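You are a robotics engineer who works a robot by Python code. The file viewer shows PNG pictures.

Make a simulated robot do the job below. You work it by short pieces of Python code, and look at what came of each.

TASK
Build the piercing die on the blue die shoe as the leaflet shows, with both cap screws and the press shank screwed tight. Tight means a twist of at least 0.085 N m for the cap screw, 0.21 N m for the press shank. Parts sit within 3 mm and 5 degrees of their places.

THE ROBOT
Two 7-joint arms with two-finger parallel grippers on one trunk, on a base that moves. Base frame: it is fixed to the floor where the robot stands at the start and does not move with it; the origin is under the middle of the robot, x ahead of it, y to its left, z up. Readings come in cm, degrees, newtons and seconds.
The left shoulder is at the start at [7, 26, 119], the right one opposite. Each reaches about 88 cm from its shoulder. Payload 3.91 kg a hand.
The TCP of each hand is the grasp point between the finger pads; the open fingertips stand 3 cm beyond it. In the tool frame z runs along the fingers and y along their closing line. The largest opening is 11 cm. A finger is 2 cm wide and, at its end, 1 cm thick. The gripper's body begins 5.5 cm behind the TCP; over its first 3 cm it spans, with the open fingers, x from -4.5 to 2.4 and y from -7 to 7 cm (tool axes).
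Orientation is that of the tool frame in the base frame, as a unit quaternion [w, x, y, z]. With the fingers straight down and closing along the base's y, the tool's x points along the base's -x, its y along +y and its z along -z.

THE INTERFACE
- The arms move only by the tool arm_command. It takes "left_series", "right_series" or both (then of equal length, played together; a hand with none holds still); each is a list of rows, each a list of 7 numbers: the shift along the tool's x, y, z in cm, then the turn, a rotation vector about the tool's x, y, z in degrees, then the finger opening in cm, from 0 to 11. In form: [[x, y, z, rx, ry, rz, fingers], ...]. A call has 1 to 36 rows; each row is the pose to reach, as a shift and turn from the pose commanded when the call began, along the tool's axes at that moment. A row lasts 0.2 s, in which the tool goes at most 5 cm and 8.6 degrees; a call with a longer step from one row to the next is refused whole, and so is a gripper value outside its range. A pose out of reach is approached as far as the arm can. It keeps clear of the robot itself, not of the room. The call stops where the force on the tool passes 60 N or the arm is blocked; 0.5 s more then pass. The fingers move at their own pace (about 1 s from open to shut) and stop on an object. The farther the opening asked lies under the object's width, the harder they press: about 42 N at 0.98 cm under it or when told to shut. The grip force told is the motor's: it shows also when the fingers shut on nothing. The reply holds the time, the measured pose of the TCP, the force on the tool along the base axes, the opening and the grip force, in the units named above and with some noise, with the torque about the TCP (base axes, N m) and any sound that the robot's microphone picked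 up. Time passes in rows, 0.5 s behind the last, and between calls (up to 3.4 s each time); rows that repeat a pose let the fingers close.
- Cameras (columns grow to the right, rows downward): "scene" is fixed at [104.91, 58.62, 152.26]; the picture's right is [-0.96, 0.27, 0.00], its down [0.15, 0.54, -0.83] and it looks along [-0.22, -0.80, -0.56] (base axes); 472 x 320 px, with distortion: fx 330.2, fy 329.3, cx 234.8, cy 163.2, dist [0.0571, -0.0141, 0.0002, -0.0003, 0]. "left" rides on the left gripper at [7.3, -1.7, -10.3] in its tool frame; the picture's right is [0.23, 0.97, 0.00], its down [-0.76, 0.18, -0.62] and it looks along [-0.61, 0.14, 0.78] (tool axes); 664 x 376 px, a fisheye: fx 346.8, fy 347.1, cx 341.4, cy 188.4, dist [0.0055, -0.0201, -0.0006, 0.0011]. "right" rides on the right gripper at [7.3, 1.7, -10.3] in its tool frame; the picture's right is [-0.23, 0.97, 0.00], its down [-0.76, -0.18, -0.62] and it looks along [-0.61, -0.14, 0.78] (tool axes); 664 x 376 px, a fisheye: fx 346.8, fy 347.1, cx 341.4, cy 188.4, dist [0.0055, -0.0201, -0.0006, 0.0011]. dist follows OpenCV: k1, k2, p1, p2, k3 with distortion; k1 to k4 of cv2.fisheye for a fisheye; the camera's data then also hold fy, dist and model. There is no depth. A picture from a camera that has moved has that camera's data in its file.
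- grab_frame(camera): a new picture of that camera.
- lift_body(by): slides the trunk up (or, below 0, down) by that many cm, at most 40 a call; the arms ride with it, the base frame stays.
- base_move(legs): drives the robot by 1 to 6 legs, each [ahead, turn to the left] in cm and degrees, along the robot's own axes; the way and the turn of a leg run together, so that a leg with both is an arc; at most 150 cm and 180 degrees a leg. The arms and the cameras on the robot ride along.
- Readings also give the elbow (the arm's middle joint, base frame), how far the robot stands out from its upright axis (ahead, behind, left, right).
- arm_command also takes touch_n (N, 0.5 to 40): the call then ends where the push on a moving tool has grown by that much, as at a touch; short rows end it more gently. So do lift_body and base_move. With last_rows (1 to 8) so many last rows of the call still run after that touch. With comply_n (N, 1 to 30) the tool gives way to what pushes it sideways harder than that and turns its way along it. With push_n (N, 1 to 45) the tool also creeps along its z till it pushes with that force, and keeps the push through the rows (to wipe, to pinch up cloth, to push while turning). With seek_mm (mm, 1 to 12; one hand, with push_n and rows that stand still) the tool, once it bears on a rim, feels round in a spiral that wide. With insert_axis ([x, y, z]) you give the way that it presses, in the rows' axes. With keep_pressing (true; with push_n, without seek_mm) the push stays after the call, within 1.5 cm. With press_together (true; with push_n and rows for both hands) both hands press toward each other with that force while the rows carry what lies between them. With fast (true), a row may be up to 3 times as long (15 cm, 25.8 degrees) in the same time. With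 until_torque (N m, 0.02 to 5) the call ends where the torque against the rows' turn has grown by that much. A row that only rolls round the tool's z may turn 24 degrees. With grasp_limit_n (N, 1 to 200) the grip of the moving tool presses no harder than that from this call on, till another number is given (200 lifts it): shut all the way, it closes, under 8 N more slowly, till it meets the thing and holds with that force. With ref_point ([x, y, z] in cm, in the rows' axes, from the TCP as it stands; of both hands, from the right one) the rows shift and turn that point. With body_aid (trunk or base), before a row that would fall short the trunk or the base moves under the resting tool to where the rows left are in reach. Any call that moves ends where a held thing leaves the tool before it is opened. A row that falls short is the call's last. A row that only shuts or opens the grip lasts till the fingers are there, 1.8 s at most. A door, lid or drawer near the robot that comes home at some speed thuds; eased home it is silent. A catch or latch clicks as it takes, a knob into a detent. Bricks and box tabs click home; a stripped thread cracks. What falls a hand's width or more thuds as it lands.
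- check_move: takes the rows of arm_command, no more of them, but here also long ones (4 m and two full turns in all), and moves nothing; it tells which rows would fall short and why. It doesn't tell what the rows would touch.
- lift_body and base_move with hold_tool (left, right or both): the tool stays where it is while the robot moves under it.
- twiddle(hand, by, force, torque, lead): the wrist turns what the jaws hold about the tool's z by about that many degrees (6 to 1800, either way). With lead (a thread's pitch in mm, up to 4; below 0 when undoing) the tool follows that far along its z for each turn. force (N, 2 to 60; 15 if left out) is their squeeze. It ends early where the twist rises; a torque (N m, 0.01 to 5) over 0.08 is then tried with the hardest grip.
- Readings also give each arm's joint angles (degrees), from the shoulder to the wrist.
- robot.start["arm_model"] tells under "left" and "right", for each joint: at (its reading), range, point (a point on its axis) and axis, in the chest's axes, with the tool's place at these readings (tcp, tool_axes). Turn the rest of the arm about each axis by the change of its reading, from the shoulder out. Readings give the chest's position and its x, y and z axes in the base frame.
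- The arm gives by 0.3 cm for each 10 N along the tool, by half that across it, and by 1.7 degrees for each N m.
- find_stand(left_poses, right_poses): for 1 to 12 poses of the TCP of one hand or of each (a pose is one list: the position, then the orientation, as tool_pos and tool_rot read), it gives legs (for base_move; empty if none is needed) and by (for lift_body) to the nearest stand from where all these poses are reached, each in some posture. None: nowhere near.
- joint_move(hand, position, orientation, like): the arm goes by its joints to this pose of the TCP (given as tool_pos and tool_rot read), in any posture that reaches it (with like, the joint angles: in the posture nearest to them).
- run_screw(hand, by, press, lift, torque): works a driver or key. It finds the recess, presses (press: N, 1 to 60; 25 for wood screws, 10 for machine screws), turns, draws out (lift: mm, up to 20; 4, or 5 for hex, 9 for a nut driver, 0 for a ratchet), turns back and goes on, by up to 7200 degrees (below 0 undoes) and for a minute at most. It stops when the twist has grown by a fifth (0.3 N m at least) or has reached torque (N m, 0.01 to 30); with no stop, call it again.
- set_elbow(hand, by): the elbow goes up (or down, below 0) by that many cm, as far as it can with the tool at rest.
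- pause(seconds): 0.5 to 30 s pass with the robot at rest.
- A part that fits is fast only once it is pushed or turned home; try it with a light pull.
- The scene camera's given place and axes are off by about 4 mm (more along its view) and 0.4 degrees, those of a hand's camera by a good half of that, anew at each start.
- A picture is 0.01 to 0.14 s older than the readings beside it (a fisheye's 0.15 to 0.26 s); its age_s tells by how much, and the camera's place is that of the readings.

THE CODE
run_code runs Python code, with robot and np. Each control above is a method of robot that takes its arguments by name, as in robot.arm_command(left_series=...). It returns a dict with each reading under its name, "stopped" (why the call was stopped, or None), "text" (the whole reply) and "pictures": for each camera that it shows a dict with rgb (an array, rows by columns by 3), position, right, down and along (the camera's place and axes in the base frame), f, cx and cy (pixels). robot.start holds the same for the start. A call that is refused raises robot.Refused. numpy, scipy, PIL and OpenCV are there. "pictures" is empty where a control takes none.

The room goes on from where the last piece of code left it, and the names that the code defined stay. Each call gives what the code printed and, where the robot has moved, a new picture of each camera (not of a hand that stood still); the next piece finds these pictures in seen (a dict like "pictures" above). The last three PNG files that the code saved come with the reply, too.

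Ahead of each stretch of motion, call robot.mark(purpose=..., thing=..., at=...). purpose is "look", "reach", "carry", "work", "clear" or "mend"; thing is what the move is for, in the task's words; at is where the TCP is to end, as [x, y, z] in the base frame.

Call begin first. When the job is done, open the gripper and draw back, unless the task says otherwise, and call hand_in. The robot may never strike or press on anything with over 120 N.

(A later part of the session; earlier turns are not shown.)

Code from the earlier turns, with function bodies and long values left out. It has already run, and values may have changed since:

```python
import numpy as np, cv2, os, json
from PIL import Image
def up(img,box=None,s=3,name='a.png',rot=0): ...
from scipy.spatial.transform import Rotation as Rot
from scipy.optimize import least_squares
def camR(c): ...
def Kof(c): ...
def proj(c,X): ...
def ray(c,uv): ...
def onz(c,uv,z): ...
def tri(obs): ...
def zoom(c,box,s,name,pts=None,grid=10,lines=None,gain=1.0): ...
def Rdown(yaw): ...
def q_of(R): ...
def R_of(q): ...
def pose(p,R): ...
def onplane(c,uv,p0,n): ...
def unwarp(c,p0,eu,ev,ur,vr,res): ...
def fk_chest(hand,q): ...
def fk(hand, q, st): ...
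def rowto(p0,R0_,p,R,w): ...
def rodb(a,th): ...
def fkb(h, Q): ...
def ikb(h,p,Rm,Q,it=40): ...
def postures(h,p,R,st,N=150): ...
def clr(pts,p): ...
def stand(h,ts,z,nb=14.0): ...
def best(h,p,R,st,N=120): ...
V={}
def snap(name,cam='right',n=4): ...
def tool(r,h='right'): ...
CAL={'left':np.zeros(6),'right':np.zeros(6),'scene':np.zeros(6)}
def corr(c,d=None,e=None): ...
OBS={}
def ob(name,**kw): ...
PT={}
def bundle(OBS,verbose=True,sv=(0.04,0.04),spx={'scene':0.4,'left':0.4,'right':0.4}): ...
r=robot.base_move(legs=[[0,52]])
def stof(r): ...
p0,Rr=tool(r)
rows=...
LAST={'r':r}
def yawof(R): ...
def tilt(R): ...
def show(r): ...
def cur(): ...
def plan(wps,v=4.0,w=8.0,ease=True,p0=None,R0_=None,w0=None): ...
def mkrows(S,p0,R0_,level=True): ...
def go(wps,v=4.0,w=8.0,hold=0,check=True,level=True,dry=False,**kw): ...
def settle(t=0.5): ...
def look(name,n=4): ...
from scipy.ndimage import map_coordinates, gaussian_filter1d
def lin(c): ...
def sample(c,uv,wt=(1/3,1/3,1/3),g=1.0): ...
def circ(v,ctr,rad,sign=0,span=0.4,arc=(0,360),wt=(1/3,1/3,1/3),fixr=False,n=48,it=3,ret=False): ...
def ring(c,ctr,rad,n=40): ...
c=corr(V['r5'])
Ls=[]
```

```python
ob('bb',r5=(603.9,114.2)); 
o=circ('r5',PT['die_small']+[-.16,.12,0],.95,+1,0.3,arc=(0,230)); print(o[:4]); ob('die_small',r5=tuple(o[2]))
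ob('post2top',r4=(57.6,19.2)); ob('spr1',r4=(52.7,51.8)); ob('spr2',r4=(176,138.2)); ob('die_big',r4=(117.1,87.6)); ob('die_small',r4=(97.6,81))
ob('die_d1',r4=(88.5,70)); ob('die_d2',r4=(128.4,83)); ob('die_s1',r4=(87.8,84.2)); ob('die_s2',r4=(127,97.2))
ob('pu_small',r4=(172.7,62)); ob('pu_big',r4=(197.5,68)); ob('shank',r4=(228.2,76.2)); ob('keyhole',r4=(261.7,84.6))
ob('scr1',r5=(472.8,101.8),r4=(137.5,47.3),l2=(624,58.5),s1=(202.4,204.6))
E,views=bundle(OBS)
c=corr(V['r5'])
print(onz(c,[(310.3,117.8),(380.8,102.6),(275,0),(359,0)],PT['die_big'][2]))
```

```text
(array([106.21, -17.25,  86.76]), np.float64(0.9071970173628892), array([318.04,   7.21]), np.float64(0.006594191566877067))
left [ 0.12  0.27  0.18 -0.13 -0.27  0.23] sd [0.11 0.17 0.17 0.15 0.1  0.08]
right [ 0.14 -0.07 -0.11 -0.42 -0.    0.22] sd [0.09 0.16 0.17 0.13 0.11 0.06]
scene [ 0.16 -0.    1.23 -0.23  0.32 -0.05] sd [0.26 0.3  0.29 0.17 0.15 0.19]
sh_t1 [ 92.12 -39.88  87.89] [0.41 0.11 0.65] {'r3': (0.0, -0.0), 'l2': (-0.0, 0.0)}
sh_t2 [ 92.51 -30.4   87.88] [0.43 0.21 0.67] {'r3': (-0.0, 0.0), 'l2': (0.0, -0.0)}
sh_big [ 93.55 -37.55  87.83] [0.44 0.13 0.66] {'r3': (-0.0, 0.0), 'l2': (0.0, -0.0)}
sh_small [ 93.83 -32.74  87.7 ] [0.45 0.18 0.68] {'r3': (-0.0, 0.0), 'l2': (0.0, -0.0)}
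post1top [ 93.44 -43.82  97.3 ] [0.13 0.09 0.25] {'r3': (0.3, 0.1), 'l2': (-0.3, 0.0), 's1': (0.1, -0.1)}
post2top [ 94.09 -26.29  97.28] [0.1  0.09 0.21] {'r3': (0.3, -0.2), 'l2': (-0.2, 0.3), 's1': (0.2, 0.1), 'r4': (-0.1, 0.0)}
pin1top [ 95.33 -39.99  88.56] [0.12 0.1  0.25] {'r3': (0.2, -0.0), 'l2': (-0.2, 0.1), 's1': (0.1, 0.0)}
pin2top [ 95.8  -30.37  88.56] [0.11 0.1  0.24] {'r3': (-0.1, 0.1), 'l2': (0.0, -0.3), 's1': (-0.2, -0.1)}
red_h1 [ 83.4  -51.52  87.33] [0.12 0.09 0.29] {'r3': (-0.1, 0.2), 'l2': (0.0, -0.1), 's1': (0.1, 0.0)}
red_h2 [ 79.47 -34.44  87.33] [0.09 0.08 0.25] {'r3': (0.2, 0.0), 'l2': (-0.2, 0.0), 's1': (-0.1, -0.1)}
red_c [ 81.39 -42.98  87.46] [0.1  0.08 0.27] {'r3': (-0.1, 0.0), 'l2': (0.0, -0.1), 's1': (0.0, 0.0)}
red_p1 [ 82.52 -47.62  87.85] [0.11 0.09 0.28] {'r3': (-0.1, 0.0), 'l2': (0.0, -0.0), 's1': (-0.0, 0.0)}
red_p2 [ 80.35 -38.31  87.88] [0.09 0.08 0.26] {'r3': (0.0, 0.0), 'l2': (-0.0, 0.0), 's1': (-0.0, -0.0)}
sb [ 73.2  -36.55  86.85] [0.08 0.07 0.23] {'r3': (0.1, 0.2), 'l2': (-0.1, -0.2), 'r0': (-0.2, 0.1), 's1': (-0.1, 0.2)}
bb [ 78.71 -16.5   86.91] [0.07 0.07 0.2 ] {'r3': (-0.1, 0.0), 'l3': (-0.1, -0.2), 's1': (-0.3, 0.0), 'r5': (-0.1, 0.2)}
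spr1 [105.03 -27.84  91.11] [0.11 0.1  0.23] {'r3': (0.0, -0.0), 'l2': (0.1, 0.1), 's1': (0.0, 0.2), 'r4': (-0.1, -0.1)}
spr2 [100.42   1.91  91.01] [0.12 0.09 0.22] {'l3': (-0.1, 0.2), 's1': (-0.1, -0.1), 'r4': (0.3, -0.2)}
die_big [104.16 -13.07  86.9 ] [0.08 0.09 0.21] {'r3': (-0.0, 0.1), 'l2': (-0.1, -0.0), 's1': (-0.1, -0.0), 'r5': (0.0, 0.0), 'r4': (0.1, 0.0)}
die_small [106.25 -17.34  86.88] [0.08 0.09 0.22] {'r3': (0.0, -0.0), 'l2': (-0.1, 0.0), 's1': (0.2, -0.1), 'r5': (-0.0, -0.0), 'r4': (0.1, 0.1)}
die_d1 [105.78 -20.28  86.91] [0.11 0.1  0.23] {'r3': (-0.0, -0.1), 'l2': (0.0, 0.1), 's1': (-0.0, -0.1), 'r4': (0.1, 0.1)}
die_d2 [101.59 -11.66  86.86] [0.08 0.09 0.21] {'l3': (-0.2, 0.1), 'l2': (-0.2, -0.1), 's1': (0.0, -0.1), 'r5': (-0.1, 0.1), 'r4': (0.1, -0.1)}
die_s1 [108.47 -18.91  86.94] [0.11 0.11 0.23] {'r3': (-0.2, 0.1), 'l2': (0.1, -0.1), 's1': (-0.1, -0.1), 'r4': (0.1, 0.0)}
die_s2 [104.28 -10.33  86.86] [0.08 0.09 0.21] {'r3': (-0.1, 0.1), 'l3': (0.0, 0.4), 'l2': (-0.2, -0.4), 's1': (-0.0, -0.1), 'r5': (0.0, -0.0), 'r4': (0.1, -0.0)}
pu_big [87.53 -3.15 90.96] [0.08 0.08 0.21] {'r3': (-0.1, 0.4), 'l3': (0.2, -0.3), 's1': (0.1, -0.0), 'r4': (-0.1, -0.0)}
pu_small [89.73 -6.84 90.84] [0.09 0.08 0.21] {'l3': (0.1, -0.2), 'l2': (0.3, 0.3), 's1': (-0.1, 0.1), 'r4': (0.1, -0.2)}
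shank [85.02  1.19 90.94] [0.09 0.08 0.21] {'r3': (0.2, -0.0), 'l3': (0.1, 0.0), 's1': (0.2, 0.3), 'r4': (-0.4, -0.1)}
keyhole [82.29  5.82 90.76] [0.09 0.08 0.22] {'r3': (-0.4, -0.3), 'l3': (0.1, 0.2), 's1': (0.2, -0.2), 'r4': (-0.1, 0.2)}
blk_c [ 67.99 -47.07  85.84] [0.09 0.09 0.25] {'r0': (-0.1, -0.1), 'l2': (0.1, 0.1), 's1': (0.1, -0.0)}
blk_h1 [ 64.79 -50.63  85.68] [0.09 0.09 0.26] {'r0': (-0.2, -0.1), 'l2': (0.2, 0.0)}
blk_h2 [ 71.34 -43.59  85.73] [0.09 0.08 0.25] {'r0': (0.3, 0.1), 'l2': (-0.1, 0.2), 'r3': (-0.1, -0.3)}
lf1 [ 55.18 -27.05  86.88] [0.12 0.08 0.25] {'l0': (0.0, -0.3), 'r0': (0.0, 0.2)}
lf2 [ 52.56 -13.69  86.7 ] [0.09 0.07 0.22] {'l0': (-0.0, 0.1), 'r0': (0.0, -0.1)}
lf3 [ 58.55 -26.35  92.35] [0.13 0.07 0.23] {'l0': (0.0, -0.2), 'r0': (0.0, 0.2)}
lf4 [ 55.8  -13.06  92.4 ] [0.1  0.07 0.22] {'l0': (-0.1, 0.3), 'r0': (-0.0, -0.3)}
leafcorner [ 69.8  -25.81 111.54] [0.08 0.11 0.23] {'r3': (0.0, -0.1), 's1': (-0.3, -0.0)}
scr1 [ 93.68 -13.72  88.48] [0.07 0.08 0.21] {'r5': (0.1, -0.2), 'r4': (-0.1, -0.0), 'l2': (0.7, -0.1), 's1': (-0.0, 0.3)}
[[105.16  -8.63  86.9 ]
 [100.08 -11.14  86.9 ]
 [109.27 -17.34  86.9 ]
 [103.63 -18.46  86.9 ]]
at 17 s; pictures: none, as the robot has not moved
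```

```python
robot.mark(purpose="reach",thing="die plate",at=[105.2,-15.2,88.75])
go([((105.15,-15.15,93),116.1,7.2),((105.2,-15.2,88.75),116.1,7.2)],v=2.2)
c=look('r6'); c=corr(c)
for nme,rad in [('die_big',1.2),('die_small',.9),('die_d2',.41),('die_s2',.36)]:
    o=circ('r6',PT[nme],rad,+1,0.35); print(nme,PT[nme],o[:4])
zoom(V['r6'],(180,0,520,260),3.6,'a.png',pts=proj(c,[PT[k] for k in('die_small','die_big','die_d2','die_s2')]),gain=1.2,grid=20)
```

```text
t 18.8 stop None | p [105.2  -15.17  88.73] yaw 116.40 tilt [-0.13  0.22] | w 7.22 g 0.1 F [-0.3, -0.4, -0.3] M [0.0, 0.02, -0.01]
   q [70.9, 52.8, -127.9, 25.5, -48.4, 38.7, 29.3] elbow [81.34, -20.38, 123.85] chest [19.31, -22.43, 133.72]
   >> right joints allow a turn about the tool's z of: [150.0, -220.0]
r6 cam in tool [  7.38   1.64 -10.23]
die_big [104.16 -13.07  86.9 ] (array([104.36, -13.47,  86.9 ]), np.float64(1.185384956279665), array([349.91, 184.07]), np.float64(0.010921913999372018))
die_small [106.25 -17.34  86.88] (array([106.39, -17.62,  86.88]), np.float64(0.8704754587169568), array([323.64,  89.32]), np.float64(0.006962091410399027))
die_d2 [101.59 -11.66  86.86] (array([101.5 , -11.73,  86.86]), np.float64(0.4560283603548678), array([397.5 , 220.82]), np.float64(0.03457669520426296))
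die_s2 [104.28 -10.33  86.86] (array([104.31, -10.39,  86.86]), np.float64(0.4359063673795569), array([335.98, 230.78]), np.float64(0.049049510416299985))
at 19 s; pictures: scene, right, a.png
```

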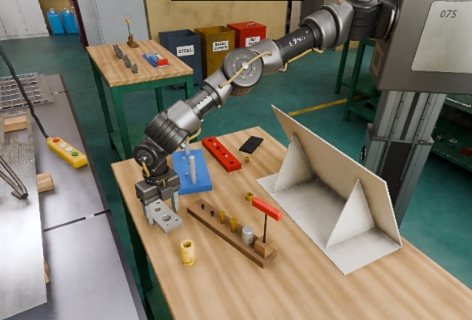

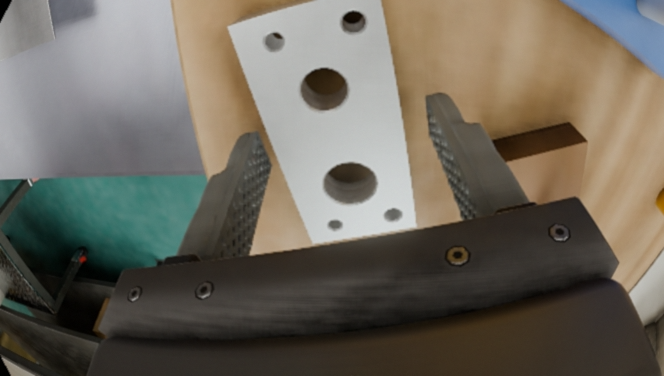

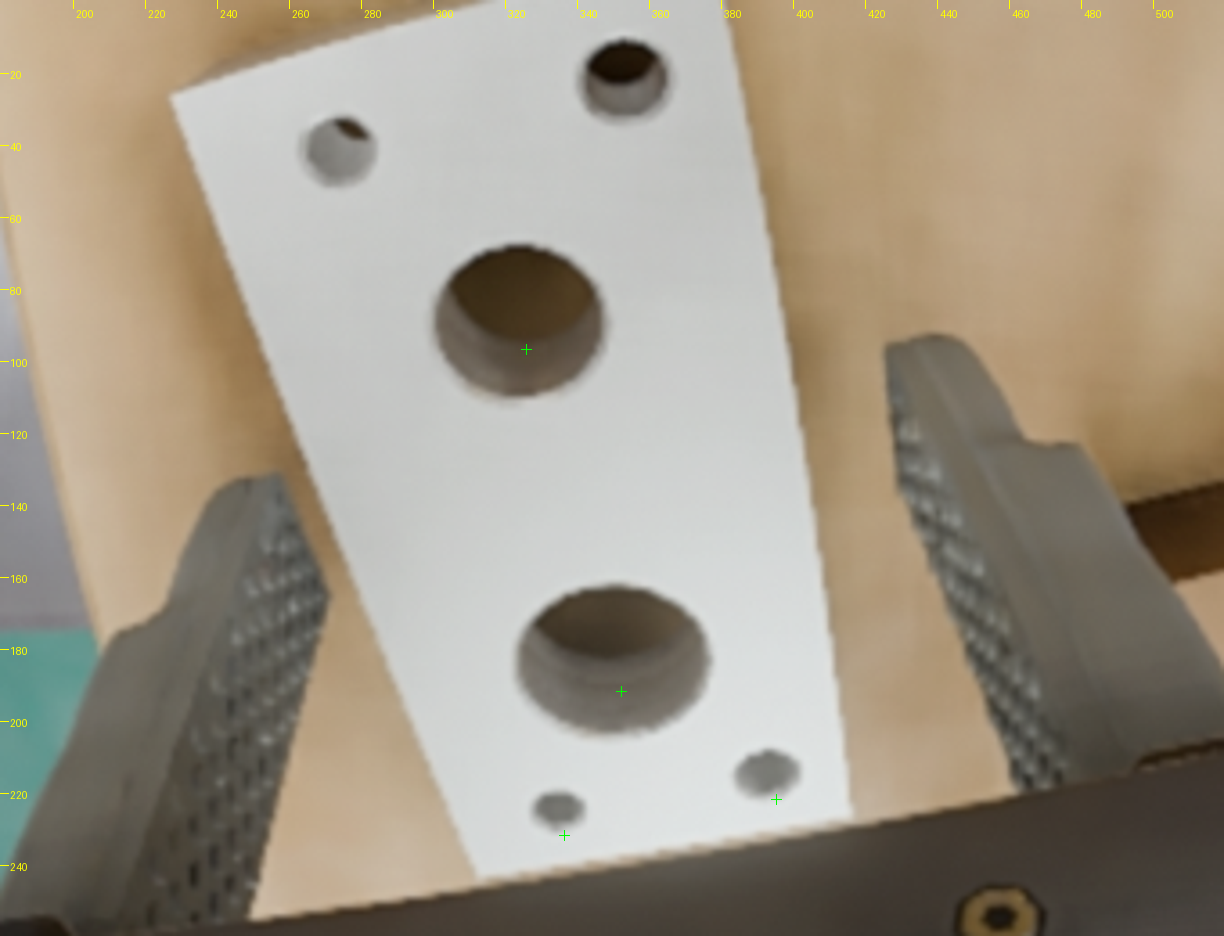

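```python
c=corr(V['r6'])
for nme,uv,rad in [('die_big',(350,184),1.2),('die_small',(323.6,89.3),.9),('die_d2',(393,214.3),.41),('die_s2',(334.8,224.2),.34),('die_d1',(353,22),.41),('die_s1',(273.5,41.7),.34)]:
    o=circ('r6',onz(c,uv,86.7),rad,+1,0.3); print(nme,PT[nme],o[:4]); ob(nme,r6=tuple(o[2]))
E,views=bundle(OBS,verbose=False)
for k in PT:
    if k.startswith('die'): print(k,PT[k],{v:np.round(proj(corr(V[v],None,E[views.index(v)]),PT[k])-uv,1).tolist() for v,uv in OBS[k].items()})
print(views);print(E)
zoom(V['r6'],(225,120,285,180),12,'a.png',gain=1.2,grid=5); zoom(V['r6'],(410,80,470,145),12,'b.png',gain=1.2,grid=5)
im1=zoom(V['r3'],(190,130,250,190),10,None,gain=1.2,grid=5); im2=zoom(V['r3'],(450,78,510,138),10,None,gain=1.2,grid=5)
Image.fromarray(np.hstack([np.array(im1),np.array(im2)])).save('c.png')
```

```text
die_big [104.16 -13.07  86.9 ] (array([104.32, -13.32,  86.7 ]), np.float64(1.204883304852146), array([349.91, 184.08]), np.float64(0.010918120625690562))
die_small [106.25 -17.34  86.88] (array([106.38, -17.55,  86.7 ]), np.float64(0.8826665102253927), array([323.63,  89.32]), np.float64(0.007372053627374678))
die_d2 [101.59 -11.66  86.86] (array([101.81, -11.94,  86.7 ]), np.float64(0.43804295674043314), array([392.57, 214.64]), np.float64(0.01233198270030647))
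die_s2 [104.28 -10.33  86.86] (array([104.44, -10.68,  86.7 ]), np.float64(0.3265961108199585), array([334.59, 224.16]), np.float64(0.0114826867686162))
die_d1 [105.78 -20.28  86.91] (array([105.92, -20.36,  86.7 ]), np.float64(0.39928401801444197), array([353.29,  21.43]), np.float64(0.006017659691545892))
die_s1 [108.47 -18.91  86.94] (array([108.52, -19.05,  86.7 ]), np.float64(0.36148850773898467), array([274.22,  41.86]), np.float64(0.009960275806586077))
left [ 0.15  0.28  0.26 -0.08 -0.27  0.2 ] sd [0.11 0.17 0.18 0.15 0.1  0.08]
right [ 0.11  0.03 -0.1  -0.3   0.04  0.22] sd [0.09 0.16 0.17 0.13 0.11 0.06]
scene [ 0.06  0.06  1.02 -0.24  0.37 -0.19] sd [0.26 0.3  0.28 0.17 0.14 0.19]
die_big [104.23 -13.03  86.7 ] {'r3': [-0.2, 0.1], 'l2': [-0.2, -0.1], 's1': [-0.1, 0.0], 'r5': [-0.0, -0.1], 'r4': [0.2, 0.0], 'r6': [0.0, 0.1]}
die_small [106.33 -17.32  86.7 ] {'r3': [-0.1, 0.0], 'l2': [-0.1, 0.1], 's1': [0.2, -0.1], 'r5': [0.0, 0.1], 'r4': [0.1, 0.1], 'r6': [0.0, -0.0]}
die_d1 [105.87 -20.19  86.76] {'r3': [0.2, -0.1], 'l2': [0.3, 0.0], 's1': [-0.1, 0.0], 'r4': [0.3, 0.4], 'r6': [0.1, -0.1]}
die_d2 [101.67 -11.61  86.67] {'l3': [-0.1, 0.1], 'l2': [-0.3, -0.1], 's1': [-0.0, 0.0], 'r5': [-0.3, -0.0], 'r4': [0.2, -0.0], 'r6': [0.2, 0.1]}
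die_s1 [108.48 -18.87  86.82] {'r3': [-0.1, -0.0], 'l2': [0.2, -0.2], 's1': [0.1, -0.3], 'r4': [0.1, -0.0], 'r6': [-0.1, -0.0]}
die_s2 [104.35 -10.29  86.65] {'r3': [-0.3, 0.0], 'l3': [0.1, 0.3], 'l2': [-0.3, -0.4], 's1': [-0.1, 0.0], 'r5': [0.0, -0.4], 'r4': [0.2, -0.1], 'r6': [-0.1, 0.3]}
['l0', 'l2', 'l3', 'r0', 'r3', 'r4', 'r5', 'r6', 's1']
[[ 0.   -0.    0.    0.   -0.    0.01]
 [-0.02  0.    0.01  0.   -0.02 -0.01]
 [ 0.02  0.01 -0.01 -0.01  0.02  0.  ]
 [-0.01 -0.   -0.    0.   -0.01 -0.  ]
 [ 0.02  0.01  0.02 -0.02 -0.   -0.01]
 [ 0.02 -0.02  0.02  0.01  0.04  0.01]
 [-0.06 -0.07  0.    0.02 -0.03  0.  ]
 [ 0.03  0.16 -0.04 -0.02  0.01  0.  ]
 [ 0.    0.    0.   -0.    0.   -0.  ]]
at 19 s; pictures: a.png, b.png, c.png
```

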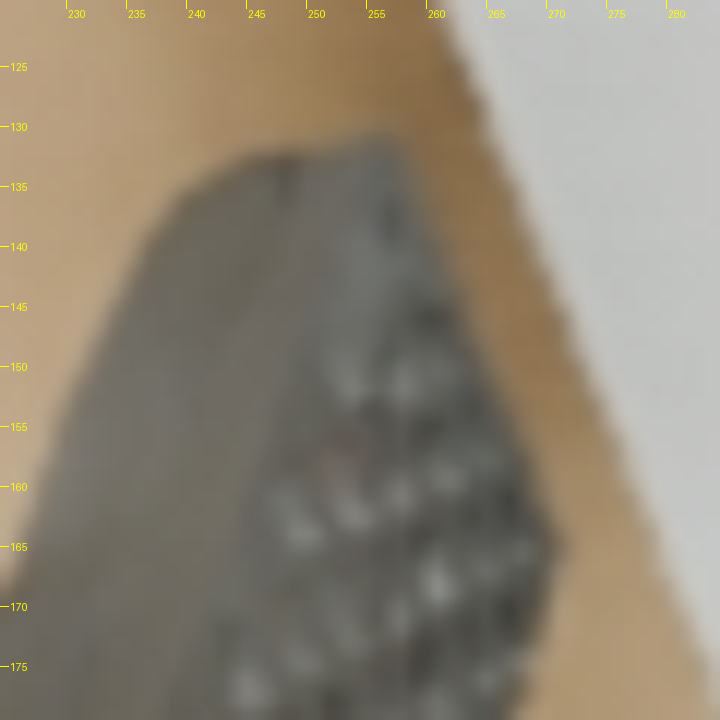

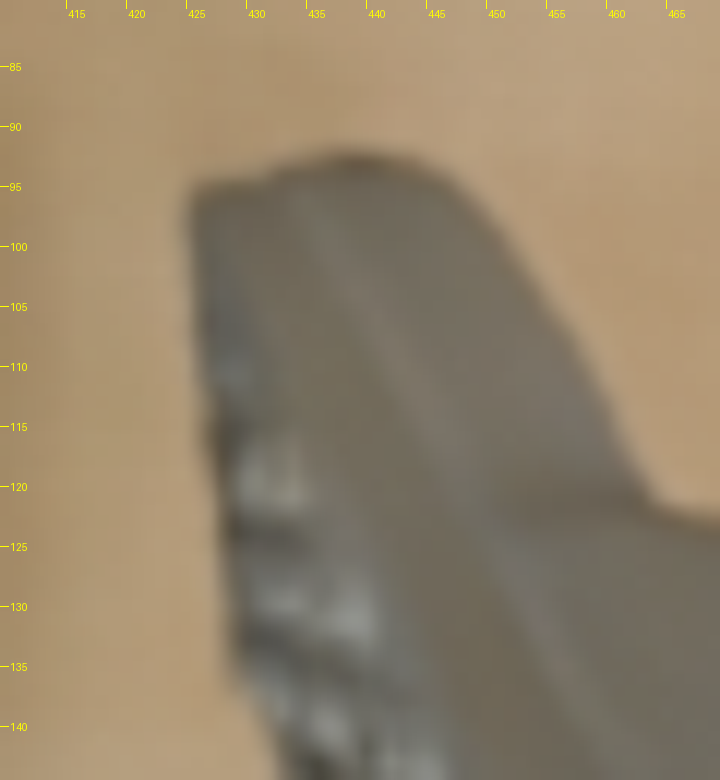

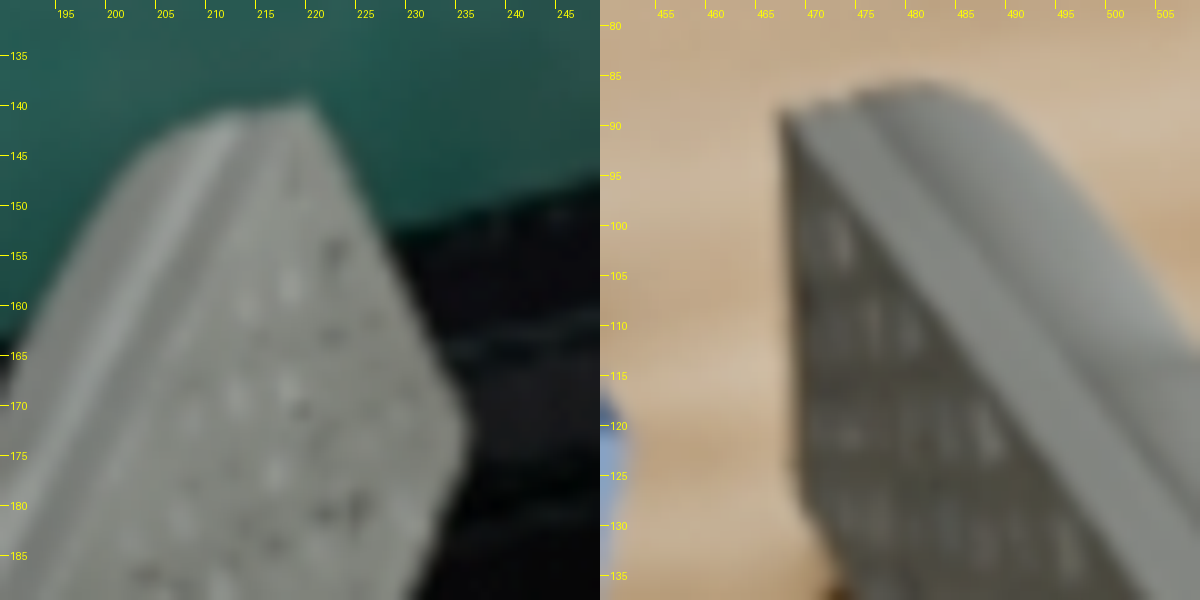

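```python
r=LAST['r']; p,R=tool(r); print(r['pictures'].keys())
c=r['pictures']['right']; print('reply',p,c['position'],R.inv().apply(c['position']-p),c['age_s'])
print('grab',V['r6']['position'],V['r6']['pstd'], 'seen',seen['right']['position'])
print(np.round(R.inv().apply(camR(c)),4).tolist())
for i in range(3):
    r=robot.pause(seconds=0.5); LAST['r']=r; p,R=tool(r); c=robot.grab_frame(camera='right')['pictures']['right']
    print(r['clock'],p,r['right_tool_rot'],c['position'],R.inv().apply(c['position']-p),r['right_joint angles'],np.round(c['along'],4).tolist(),r['chest position'])
```

```text
dict_keys([])
Traceback (most recent call last):
  File "code23", line 3, in <module>
    c=r['pictures']['right']; print('reply',p,c['position'],R.inv().apply(c['position']-p),c['age_s'])
      ~~~~~~~~~~~~~^^^^^^^^^
KeyError: 'right'
at 19 s; pictures: none, as the robot has not moved
```

```python
print('grab',V['r6']['position'].tolist(),V['r6']['pstd'], 'seen',seen['right']['position'].tolist() if 'right' in seen else None, p)
for i in range(3):
    r=robot.pause(seconds=0.5); LAST['r']=r; p,R=tool(r); c=robot.grab_frame(camera='right')['pictures']['right']
    print(r['clock'],p,r['right_tool_rot'],c['position'],R.inv().apply(c['position']-p),r['right_joint angles'],np.round(c['along'],4).tolist(),r['chest position'])
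c=look('r6b')
for nme in ['die_big','die_small','die_d2','die_s2','die_d1','die_s1']:
    o=circ('r6b',onz(corr(c),OBS[nme]['r6'],86.7),{'b':1.2,'m':.9}.get(nme[4] if nme!='die_small' else 'm',.38),+1,0.3); print(nme,o[0],o[2],np.round(OBS[nme]['r6'],2))
```

```text
grab [107.04, -22.55, 98.93] [0. 0. 0.] seen [107.04, -22.55, 98.93] [105.2  -15.17  88.73]
19.3 [105.21 -15.18  88.73] [-0.002, 0.85, -0.527, 0.0] [107.04 -22.56  98.93] [  7.4    1.61 -10.22] [70.9, 52.9, -127.7, 25.7, -48.4, 38.5, 29.3] [-0.1434, 0.6083, -0.7806] [19.31, -22.44, 133.72]
19.8 [105.21 -15.18  88.74] [-0.002, 0.85, -0.527, 0.0] [107.04 -22.56  98.94] [  7.4    1.61 -10.22] [70.9, 52.9, -127.7, 25.7, -48.5, 38.5, 29.3] [-0.1432, 0.6083, -0.7807] [19.31, -22.45, 133.72]
20.3 [105.21 -15.19  88.75] [-0.002, 0.85, -0.527, 0.0] [107.04 -22.56  98.95] [  7.39   1.6  -10.22] [70.9, 52.9, -127.7, 25.7, -48.5, 38.5, 29.3] [-0.1432, 0.6083, -0.7807] [19.31, -22.44, 133.72]
r6b cam in tool [  7.39   1.6  -10.22]
die_big [104.21 -12.98  86.7 ] [351.15 188.74] [349.91 184.08]
die_small [106.35 -17.34  86.7 ] [324.35  92.53] [323.63  89.32]
die_d2 [101.65 -11.58  86.7 ] [393.82 219.01] [392.57 214.64]
die_s2 [104.35 -10.35  86.7 ] [335.7 227.6] [334.59 224.16]
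die_d1 [105.88 -20.25  86.7 ] [354.7   23.13] [353.29  21.43]
die_s1 [108.58 -18.93  86.7 ] [273.33  42.86] [274.22  41.86]
at 20 s; pictures: scene
```

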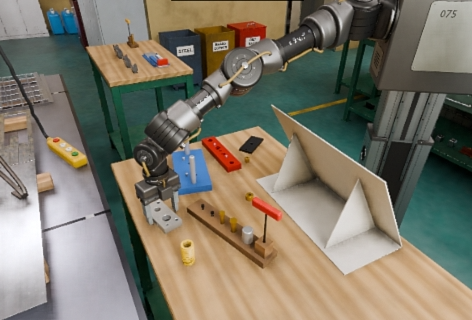

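```python
from scipy.sparse import lil_matrix
SV={'r5':(0.3,0.15),'r3':(0.1,0.1),'l2':(0.15,0.1),'l3':(0.1,0.1),'r4':(0.1,0.1),'s1':(0.001,0.001)}
CON=[]   # extra constraints: functions of dict name->X giving residuals
def bundle(OBS,verbose=None,sv=(0.03,0.04),spx=0.3):
    names=[n for n in OBS if len(OBS[n])>=2]; views=sorted({v for n in names for v in OBS[n]}); cams=['left','right','scene']
    X0=np.array([PT[n] if n in PT else tri([(corr(V[v]),uv) for v,uv in OBS[n].items()])[0] for n in names])
    byv={v:([i for i,n in enumerate(names) if v in OBS[n]],np.array([OBS[n][v] for n in names if v in OBS[n]])) for v in views}
    pri=np.array([[.25]*3+[.25]*3,[.25]*3+[.25]*3,[.4,.4,.7,.4,.4,.4]])
    nv=len(views); SE=np.array([[SV.get(v,sv)[0]]*3+[SV.get(v,sv)[1]]*3 for v in views])
    def f(x):
        D=x[:18].reshape(3,6); E=x[18:18+6*nv].reshape(nv,6); X=x[18+6*nv:].reshape(-1,3); res=[]
        for j,v in enumerate(views):
            c=corr(V[v],D[cams.index(V[v]['cam'])],E[j]); idx,uv=byv[v]
            res.append(((proj(c,X[idx])-uv)/spx).ravel())
        res.append((D/pri).ravel()); res.append((E/SE).ravel())
        if CON:
            d=dict(zip(names,X)); res+= [np.atleast_1d(g(d)) for g in CON]
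        return np.concatenate(res)
    x0=np.r_[np.concatenate([CAL[c] for c in cams]),np.zeros(6*nv),X0.ravel()]
    s=least_squares(f,x0,loss='soft_l1',f_scale=2,x_scale='jac',max_nfev=25); x=s.x
    sd=np.sqrt(np.diag(np.linalg.inv(s.jac.T@s.jac)))
    for i,c in enumerate(cams): CAL[c]=x[6*i:6*i+6]
    print('right',np.round(CAL['right'],3).tolist(),'sd',sd[6:12])
    X=x[18+6*nv:].reshape(-1,3); E=x[18:18+6*nv].reshape(nv,6); SD=sd[18+6*nv:].reshape(-1,3)
    for j,v in enumerate(views): V[v]['E']=E[j]
    for i,n in enumerate(names):
        PT[n]=X[i]
        if verbose and n.startswith(verbose): print(n,X[i],SD[i],{v:tuple(np.round(proj(corr(V[v],None,V[v]['E']),X[i])-uv,1).tolist()) for v,uv in OBS[n].items()})
    return E,views
c=V['r6b']
for nme in ['die_big','die_small','die_d2','die_s2','die_d1','die_s1']:
    o=circ('r6b',onz(corr(c),OBS[nme]['r6'],86.7)+[-.1,.25,0],{'b':1.2,'m':.9}.get(nme[4] if nme!='die_small' else 'm',.38),+1,0.3); del OBS[nme]['r6']; ob(nme,r6b=tuple(o[2])); print(nme,o[:4])
CON.append(lambda d:np.array([d[k][2]-d['die_big'][2] for k in ['die_small','die_d1','die_d2','die_s1','die_s2']])/0.01)
E,views=bundle(OBS,'die')
for v in views: print(v,V[v]['E'])
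def look(name,n=4,rest=True):
    if rest: LAST['r']=robot.pause(seconds=0.5)
    c=snap(name,'right',n); p,R=cur(); c['tp']=p; c['tR']=R; c['w']=LAST['r']['right_width']
    print(name,'tool',p,'yaw %.2f'%yawof(R),tilt(R),'cam in tool',R.inv().apply(c['position']-p),'F',LAST['r']['right_force']); return c
def grip(w,n=1,**kw):
    r=robot.arm_command(right_series=[[0,0,0,0,0,0,w]]*n,**kw); LAST['r']=r; LAST['wcmd']=w; show(r); return r
grip(0,2)
c=look('r7')
```

```text
die_big (array([104.21, -12.98,  86.7 ]), np.float64(1.2363429540216242), array([351.15, 188.74]), np.float64(0.01321653145033485))
die_small (array([106.35, -17.34,  86.7 ]), np.float64(0.9146683019707749), array([324.35,  92.53]), np.float64(0.005779698475971404))
die_d2 (array([101.62, -11.54,  86.7 ]), np.float64(0.4427401852398234), array([394.14, 219.61]), np.float64(0.012922723651714731))
die_s2 (array([104.33, -10.23,  86.7 ]), np.float64(0.34878675189764335), array([335.55, 229.28]), np.float64(0.01621842959852325))
die_d1 (array([105.88, -20.24,  86.7 ]), np.float64(0.4184804485168939), array([354.68,  23.19]), np.float64(0.008273851161642382))
die_s1 (array([108.57, -18.92,  86.7 ]), np.float64(0.35505342940931606), array([273.44,  42.95]), np.float64(0.012261411736385092))
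right [0.101, -0.034, -0.058, -0.366, -0.037, 0.127] sd [0.09 0.15 0.16 0.12 0.11 0.1 ]
die_big [104.27 -13.08  86.76] [0.08 0.1  0.19] {'r3': (0.0, 0.1), 'l2': (-0.1, -0.1), 's1': (-0.0, -0.0), 'r5': (0.1, 0.0), 'r4': (0.1, 0.0), 'r6b': (-0.1, -0.0)}
die_small [106.38 -17.39  86.76] [0.08 0.1  0.19] {'r3': (-0.1, 0.1), 'l2': (-0.1, 0.1), 's1': (0.2, -0.1), 'r5': (-0.1, -0.2), 'r4': (-0.1, 0.1), 'r6b': (0.1, 0.2)}
die_d1 [105.93 -20.27  86.76] [0.08 0.1  0.19] {'r3': (0.1, -0.1), 'l2': (0.1, 0.0), 's1': (-0.1, 0.0), 'r4': (0.2, 0.2), 'r6b': (0.0, -0.1)}
die_d2 [101.71 -11.67  86.76] [0.08 0.1  0.19] {'l3': (-0.1, 0.1), 'l2': (-0.1, -0.1), 's1': (0.0, -0.2), 'r5': (-0.1, 0.2), 'r4': (0.1, 0.1), 'r6b': (0.1, -0.1)}
die_s1 [108.59 -18.96  86.76] [0.08 0.11 0.19] {'r3': (-0.3, -0.1), 'l2': (-0.1, -0.2), 's1': (-0.0, -0.1), 'r4': (0.1, -0.2), 'r6b': (-0.1, 0.0)}
die_s2 [104.39 -10.35  86.76] [0.08 0.1  0.19] {'r3': (-0.0, 0.2), 'l3': (0.1, 0.3), 'l2': (-0.2, -0.3), 's1': (-0.0, -0.2), 'r5': (0.2, -0.0), 'r4': (-0.0, 0.0), 'r6b': (-0.1, 0.0)}
l0 [-0.   -0.    0.    0.   -0.    0.01]
l2 [-0.04  0.09  0.16  0.04 -0.03 -0.02]
l3 [ 0.03  0.02 -0.06 -0.06 -0.   -0.03]
r0 [-0.    0.   -0.   -0.   -0.   -0.01]
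r3 [ 0.08  0.02 -0.02 -0.07 -0.03  0.02]
r4 [-0.01 -0.04  0.02  0.03  0.06  0.04]
r5 [-0.03 -0.08 -0.1  -0.01 -0.05  0.05]
r6b [-0.  0.  0.  0. -0. -0.]
s1 [ 0.  0.  0. -0.  0. -0.]
t 21.9 stop None | p [105.17 -15.14  88.7 ] yaw 116.50 tilt [0.02 0.26] | w 5.54 g 42.3 F [-0.8, 1.8, -0.6] M [-0.2, -0.31, 0.07]
   q [70.9, 53.0, -127.6, 25.9, -48.5, 38.4, 29.1] elbow [81.46, -20.07, 123.95] chest [19.29, -22.45, 133.72]
   >> right joints allow a turn about the tool's z of: [150.0, -220.0]
r7 tool [105.18 -15.15  88.69] yaw 116.40 [0.16 0.04] cam in tool [  7.49   1.65 -10.24] F [0.3, 0.5, 0.3]
at 22 s; pictures: scene, right
```

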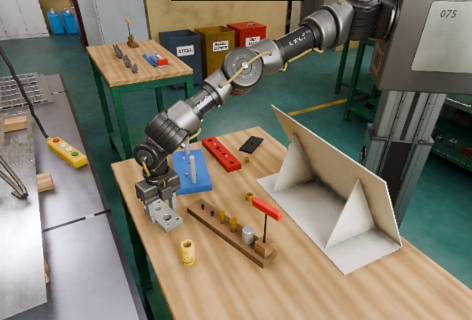

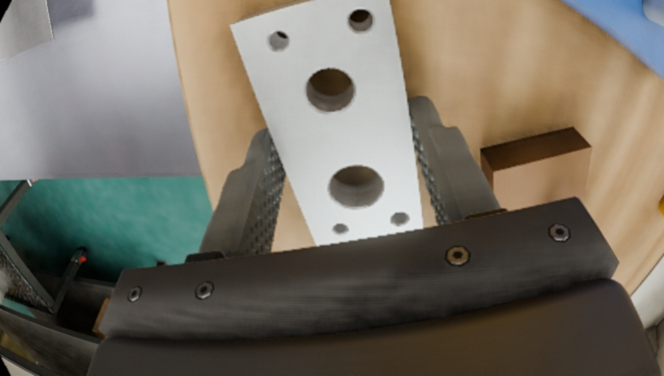

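```python
print(V['r7']['position'],V['r6b']['position'])
CT=dict(V['r7']); 
Rt=Rdown(0)
def vcam(p,yaw):
    R=Rdown(yaw); c=dict(V['r7']); c['position']=np.array(p,float)+R.apply([7.33,1.7,-10.27])
    a=Rdown(0).inv().apply(camR(V['r1']))
    c['right'],c['down'],c['along']=R.apply(a); return corr(c)
names=['sh_t1','sh_t2','sh_big','sh_small','pin1top','pin2top','post1top','post2top']
ims=[]
for p in [(86,-32,107),(85,-31,103),(87,-31,102),(93.9,-35.1,102)]:
    ims.append(np.array(zoom(V['r7'],(0,0,664,270),1,None,pts=proj(vcam(p,267.6),[PT[k] for k in names]),grid=0)))
Image.fromarray(np.vstack([np.hstack(ims[:2]),np.hstack(ims[2:])])).save('a.png')
robot.mark(purpose="carry",thing="die plate",at=[93.9,-35.1,91])
r=robot.lift_body(by=7.5); LAST['r']=r; show(r)
```

```text
[107.   -22.6   98.93] [107.04 -22.56  98.95]
t 23.9 stop None | p [105.01 -15.14  96.15] yaw 116.40 tilt [0.3  0.49] | w 0.0 g 31.4 F [-0.9, 0.3, 0.4] M [0.03, 0.0, -0.01]
   q [70.8, 53.6, -124.7, 26.2, -50.3, 36.2, 27.2] elbow [81.35, -20.38, 131.34] chest [19.33, -22.47, 141.13]
at 24 s; pictures: scene, right, left, a.png
```

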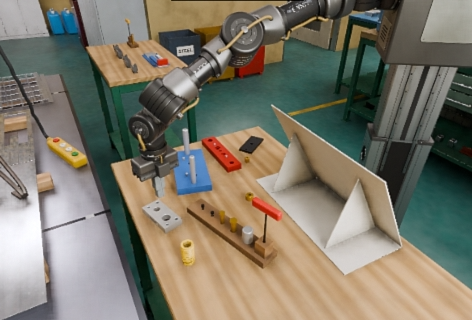

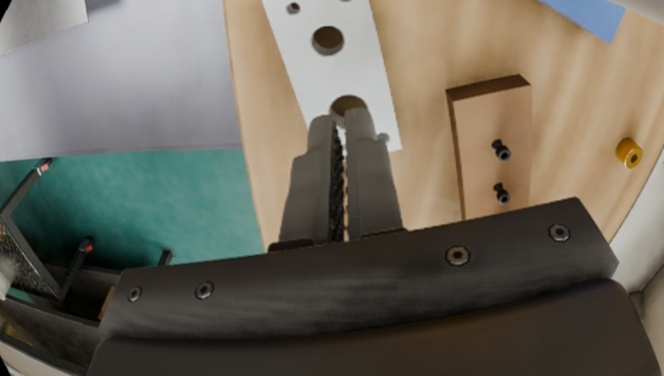

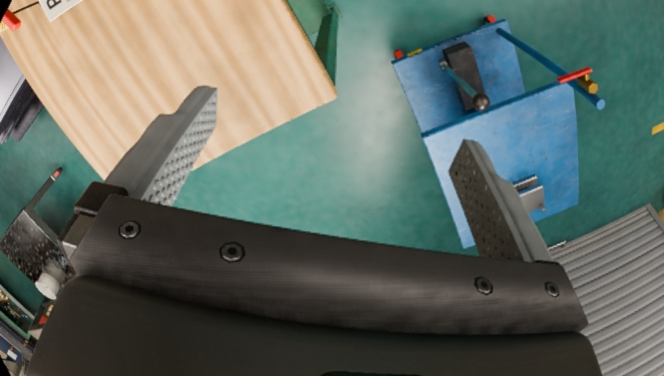

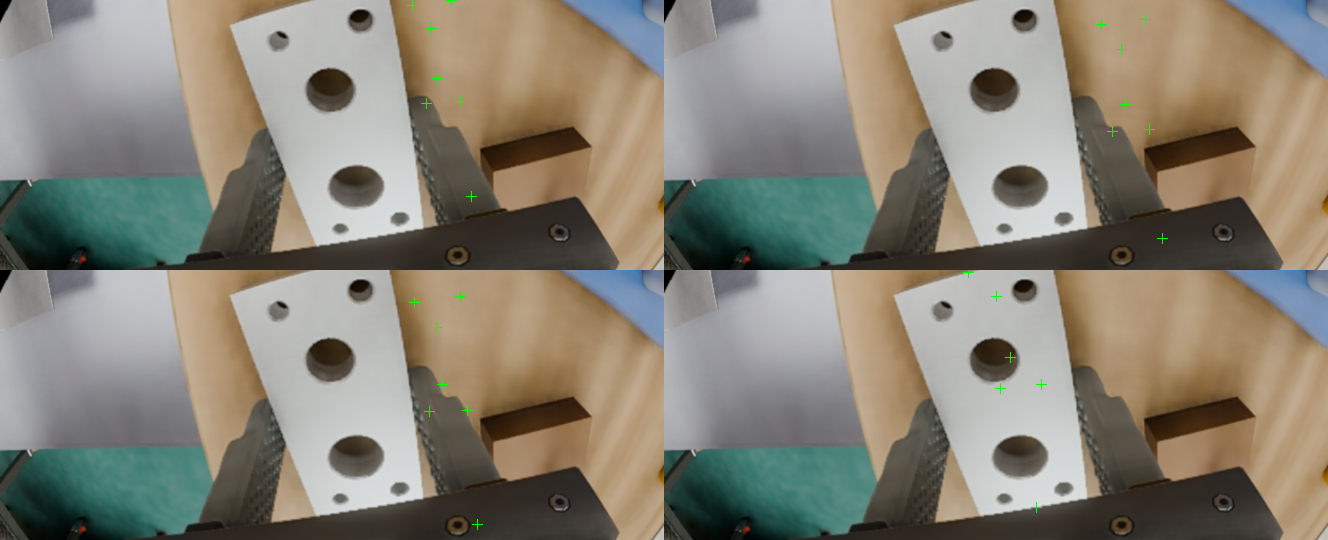

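```python
print(LAST['r']['text'])
def tcam():  # corrected camera in the tool frame
    c=dict(V['r1']); c['position']=np.array([7.3,1.7,-10.3]); 
    c['right'],c['down'],c['along']=np.array([[-0.227,0.9739,0],[-0.7616,-0.1778,-0.6232],[-0.607,-0.1414,0.7821]]); return corr(c)
tc=tcam()
for w,L in [(11.03,[(-1,(220.3,139.3)),(-1,(236.8,172.5)),(1,(467.3,88.3)),(1,(468.7,127))]),(7.22,[(-1,(257.5,130.3)),(-1,(271.3,165.3)),(1,(425,95)),(1,(428.8,136))])]:
    for s,uv in L: print(w,s,onplane(tc,uv,np.array([0,s*w/2,0]),np.array([0,1.,0])))
c=look('r8')
zoom(V['r8'],(240,0,660,240),3,'a.png',pts=proj(corr(c),[PT[k] for k in PT if k.startswith(('die','scr','bb'))]),grid=20)
zoom(V['r7'],(200,60,500,260),4,'b.png',gain=1.3,grid=20)
```

```text
clock: 23.9
left_tool_pos: [29.98, 29.17, 133.45]
left_tool_rot: [0.001, -0.527, 0.85, 0.0]
left_force: [0.0, 0.7, -0.3]
left_moment: [0.0, 0.0, 0.0]
left_width: 11.03
left_grip_force: 0.1
left_joint angles: [121.3, 17.3, -101.8, 97.5, -84.1, 29.3, 168.6]
left_elbow: [6.0, 27.84, 159.82]
right_tool_pos: [105.01, -15.14, 96.15]
right_tool_rot: [-0.005, 0.85, -0.527, 0.0]
right_force: [-0.9, 0.3, 0.4]
right_moment: [0.03, 0.0, -0.01]
right_width: 0.0
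right_grip_force: 31.4
right_joint angles: [70.8, 53.6, -124.7, 26.2, -50.3, 36.2, 27.2]
right_elbow: [81.35, -20.38, 131.34]
trunk travel left (down, up): [-92.2, 1.8]
robot x, y, heading: [18.87, -22.63, 63.4]
stands out: [55.8, 28.4, 41.0, 80.8]
chest position: [19.33, -22.47, 141.13]
chest axes: [[0.4443, 0.8959, 0.0], [-0.8959, 0.4443, -0.0005], [-0.0004, 0.0002, 1.0]]
11.03 -1 [ 0.91 -5.52  3.17]
11.03 -1 [-1.11 -5.51  3.2 ]
11.03 1 [1.46 5.51 1.95]
11.03 1 [-0.36  5.51  2.02]
7.22 -1 [ 0.86 -3.61  3.23]
7.22 -1 [-1.08 -3.61  3.13]
7.22 1 [1.96 3.61 0.93]
7.22 1 [0.08 3.61 1.15]
r8 tool [105.21 -15.21  96.22] yaw 116.40 [0.3  0.49] cam in tool [  7.23   1.71 -10.24] F [-0.2, -0.4, 0.5]
at 24 s; pictures: scene, a.png, b.png
```

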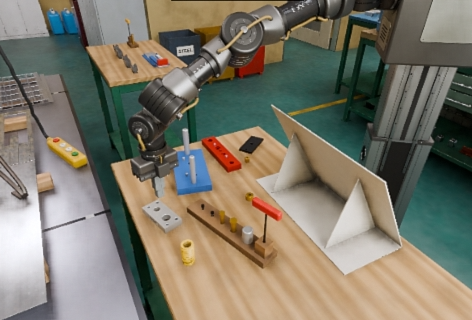

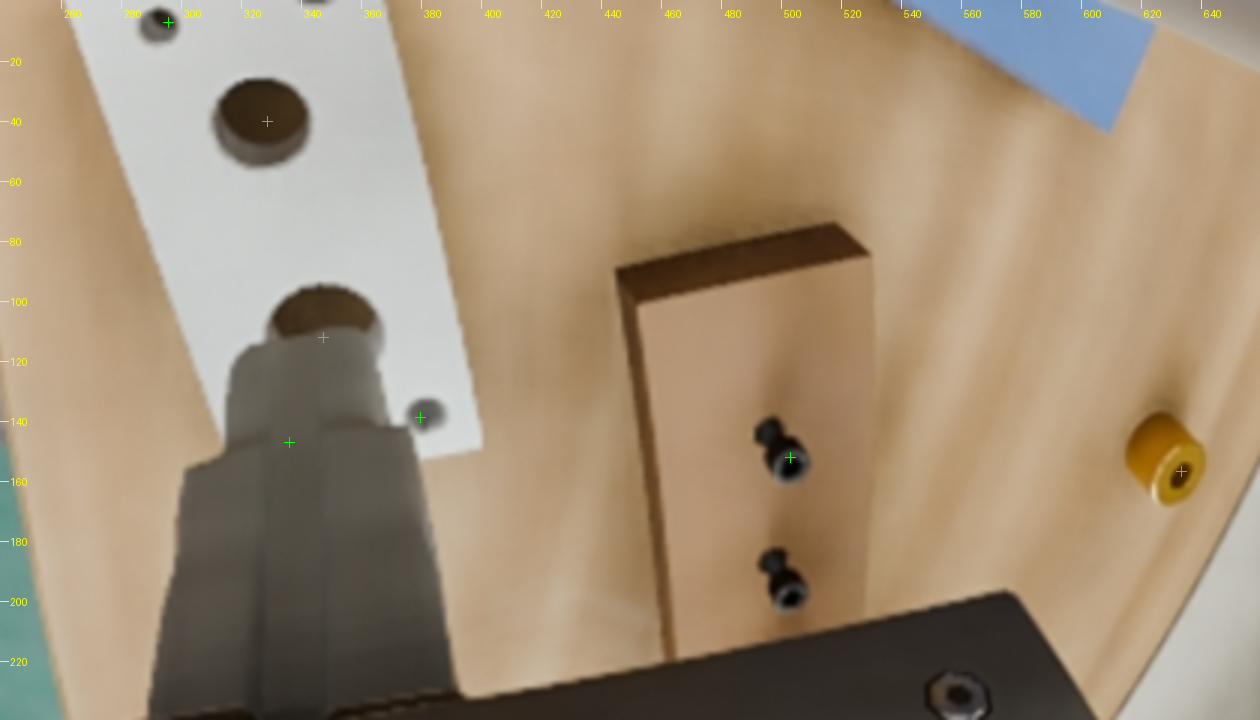

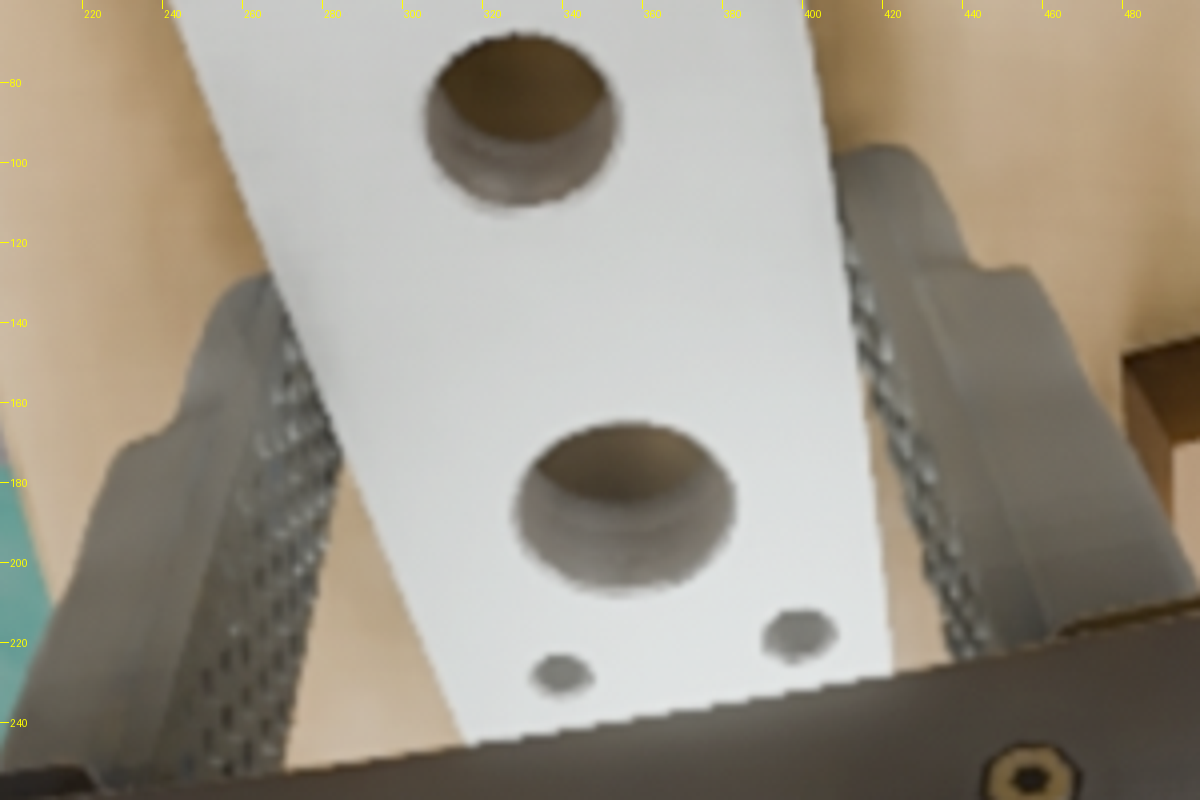

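```python
NOM=np.array([7.33,1.70,-10.26])
NOMR=np.array([[-0.227,0.9739,0],[-0.7616,-0.1778,-0.6232],[-0.607,-0.1414,0.7821]])
def tcam(d=None):
    c=dict(V['r1']); c['position']=NOM; c['right'],c['down'],c['along']=NOMR; return corr(c,d)
def ctool(c):  # tool pose from the camera's given pose
    R=Rot.from_matrix(camR(c).T@camR({'right':NOMR[0],'down':NOMR[1],'along':NOMR[2]})); return np.asarray(c['position'])-R.apply(NOM),R
for v in('r6b','r7','r8'):
    p,R=ctool(V[v]); print(v,p,round(yawof(R),2),tilt(R),'|',V[v]['tp'],round(yawof(V[v]['tR']),2),tilt(V[v]['tR']))
ims=[zoom(V['r6b'],(235,120,285,175),10,None,gain=1.2,grid=5),zoom(V['r6b'],(410,85,460,140),10,None,gain=1.2,grid=5)]
Image.fromarray(np.hstack([np.array(i) for i in ims])).save('a.png')
im=np.clip((V['r8']['rgb'].astype(float)-60)*3.5,0,255).astype(np.uint8)
zoom(im,(290,95,400,240),7,'b.png')
ims=[zoom(V['r8'],(480,130,520,210),11,None,gain=1.5,grid=5),zoom(V['r8'],(608,110,648,190),11,None,gain=1.2,grid=5)]
Image.fromarray(np.hstack([np.array(i) for i in ims])).save('c.png')
```

```text
r6b [105.3  -15.21  88.71] 116.41 [0.01 0.13] | [105.21 -15.19  88.75] 116.4 [0.12 0.19]
r7 [105.26 -15.27  88.67] 116.47 [0.03 0.04] | [105.18 -15.15  88.69] 116.4 [0.16 0.04]
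r8 [105.16 -15.14  96.19] 116.34 [0.27 0.37] | [105.21 -15.21  96.22] 116.4 [0.3  0.49]
at 24 s; pictures: a.png, b.png, c.png
```

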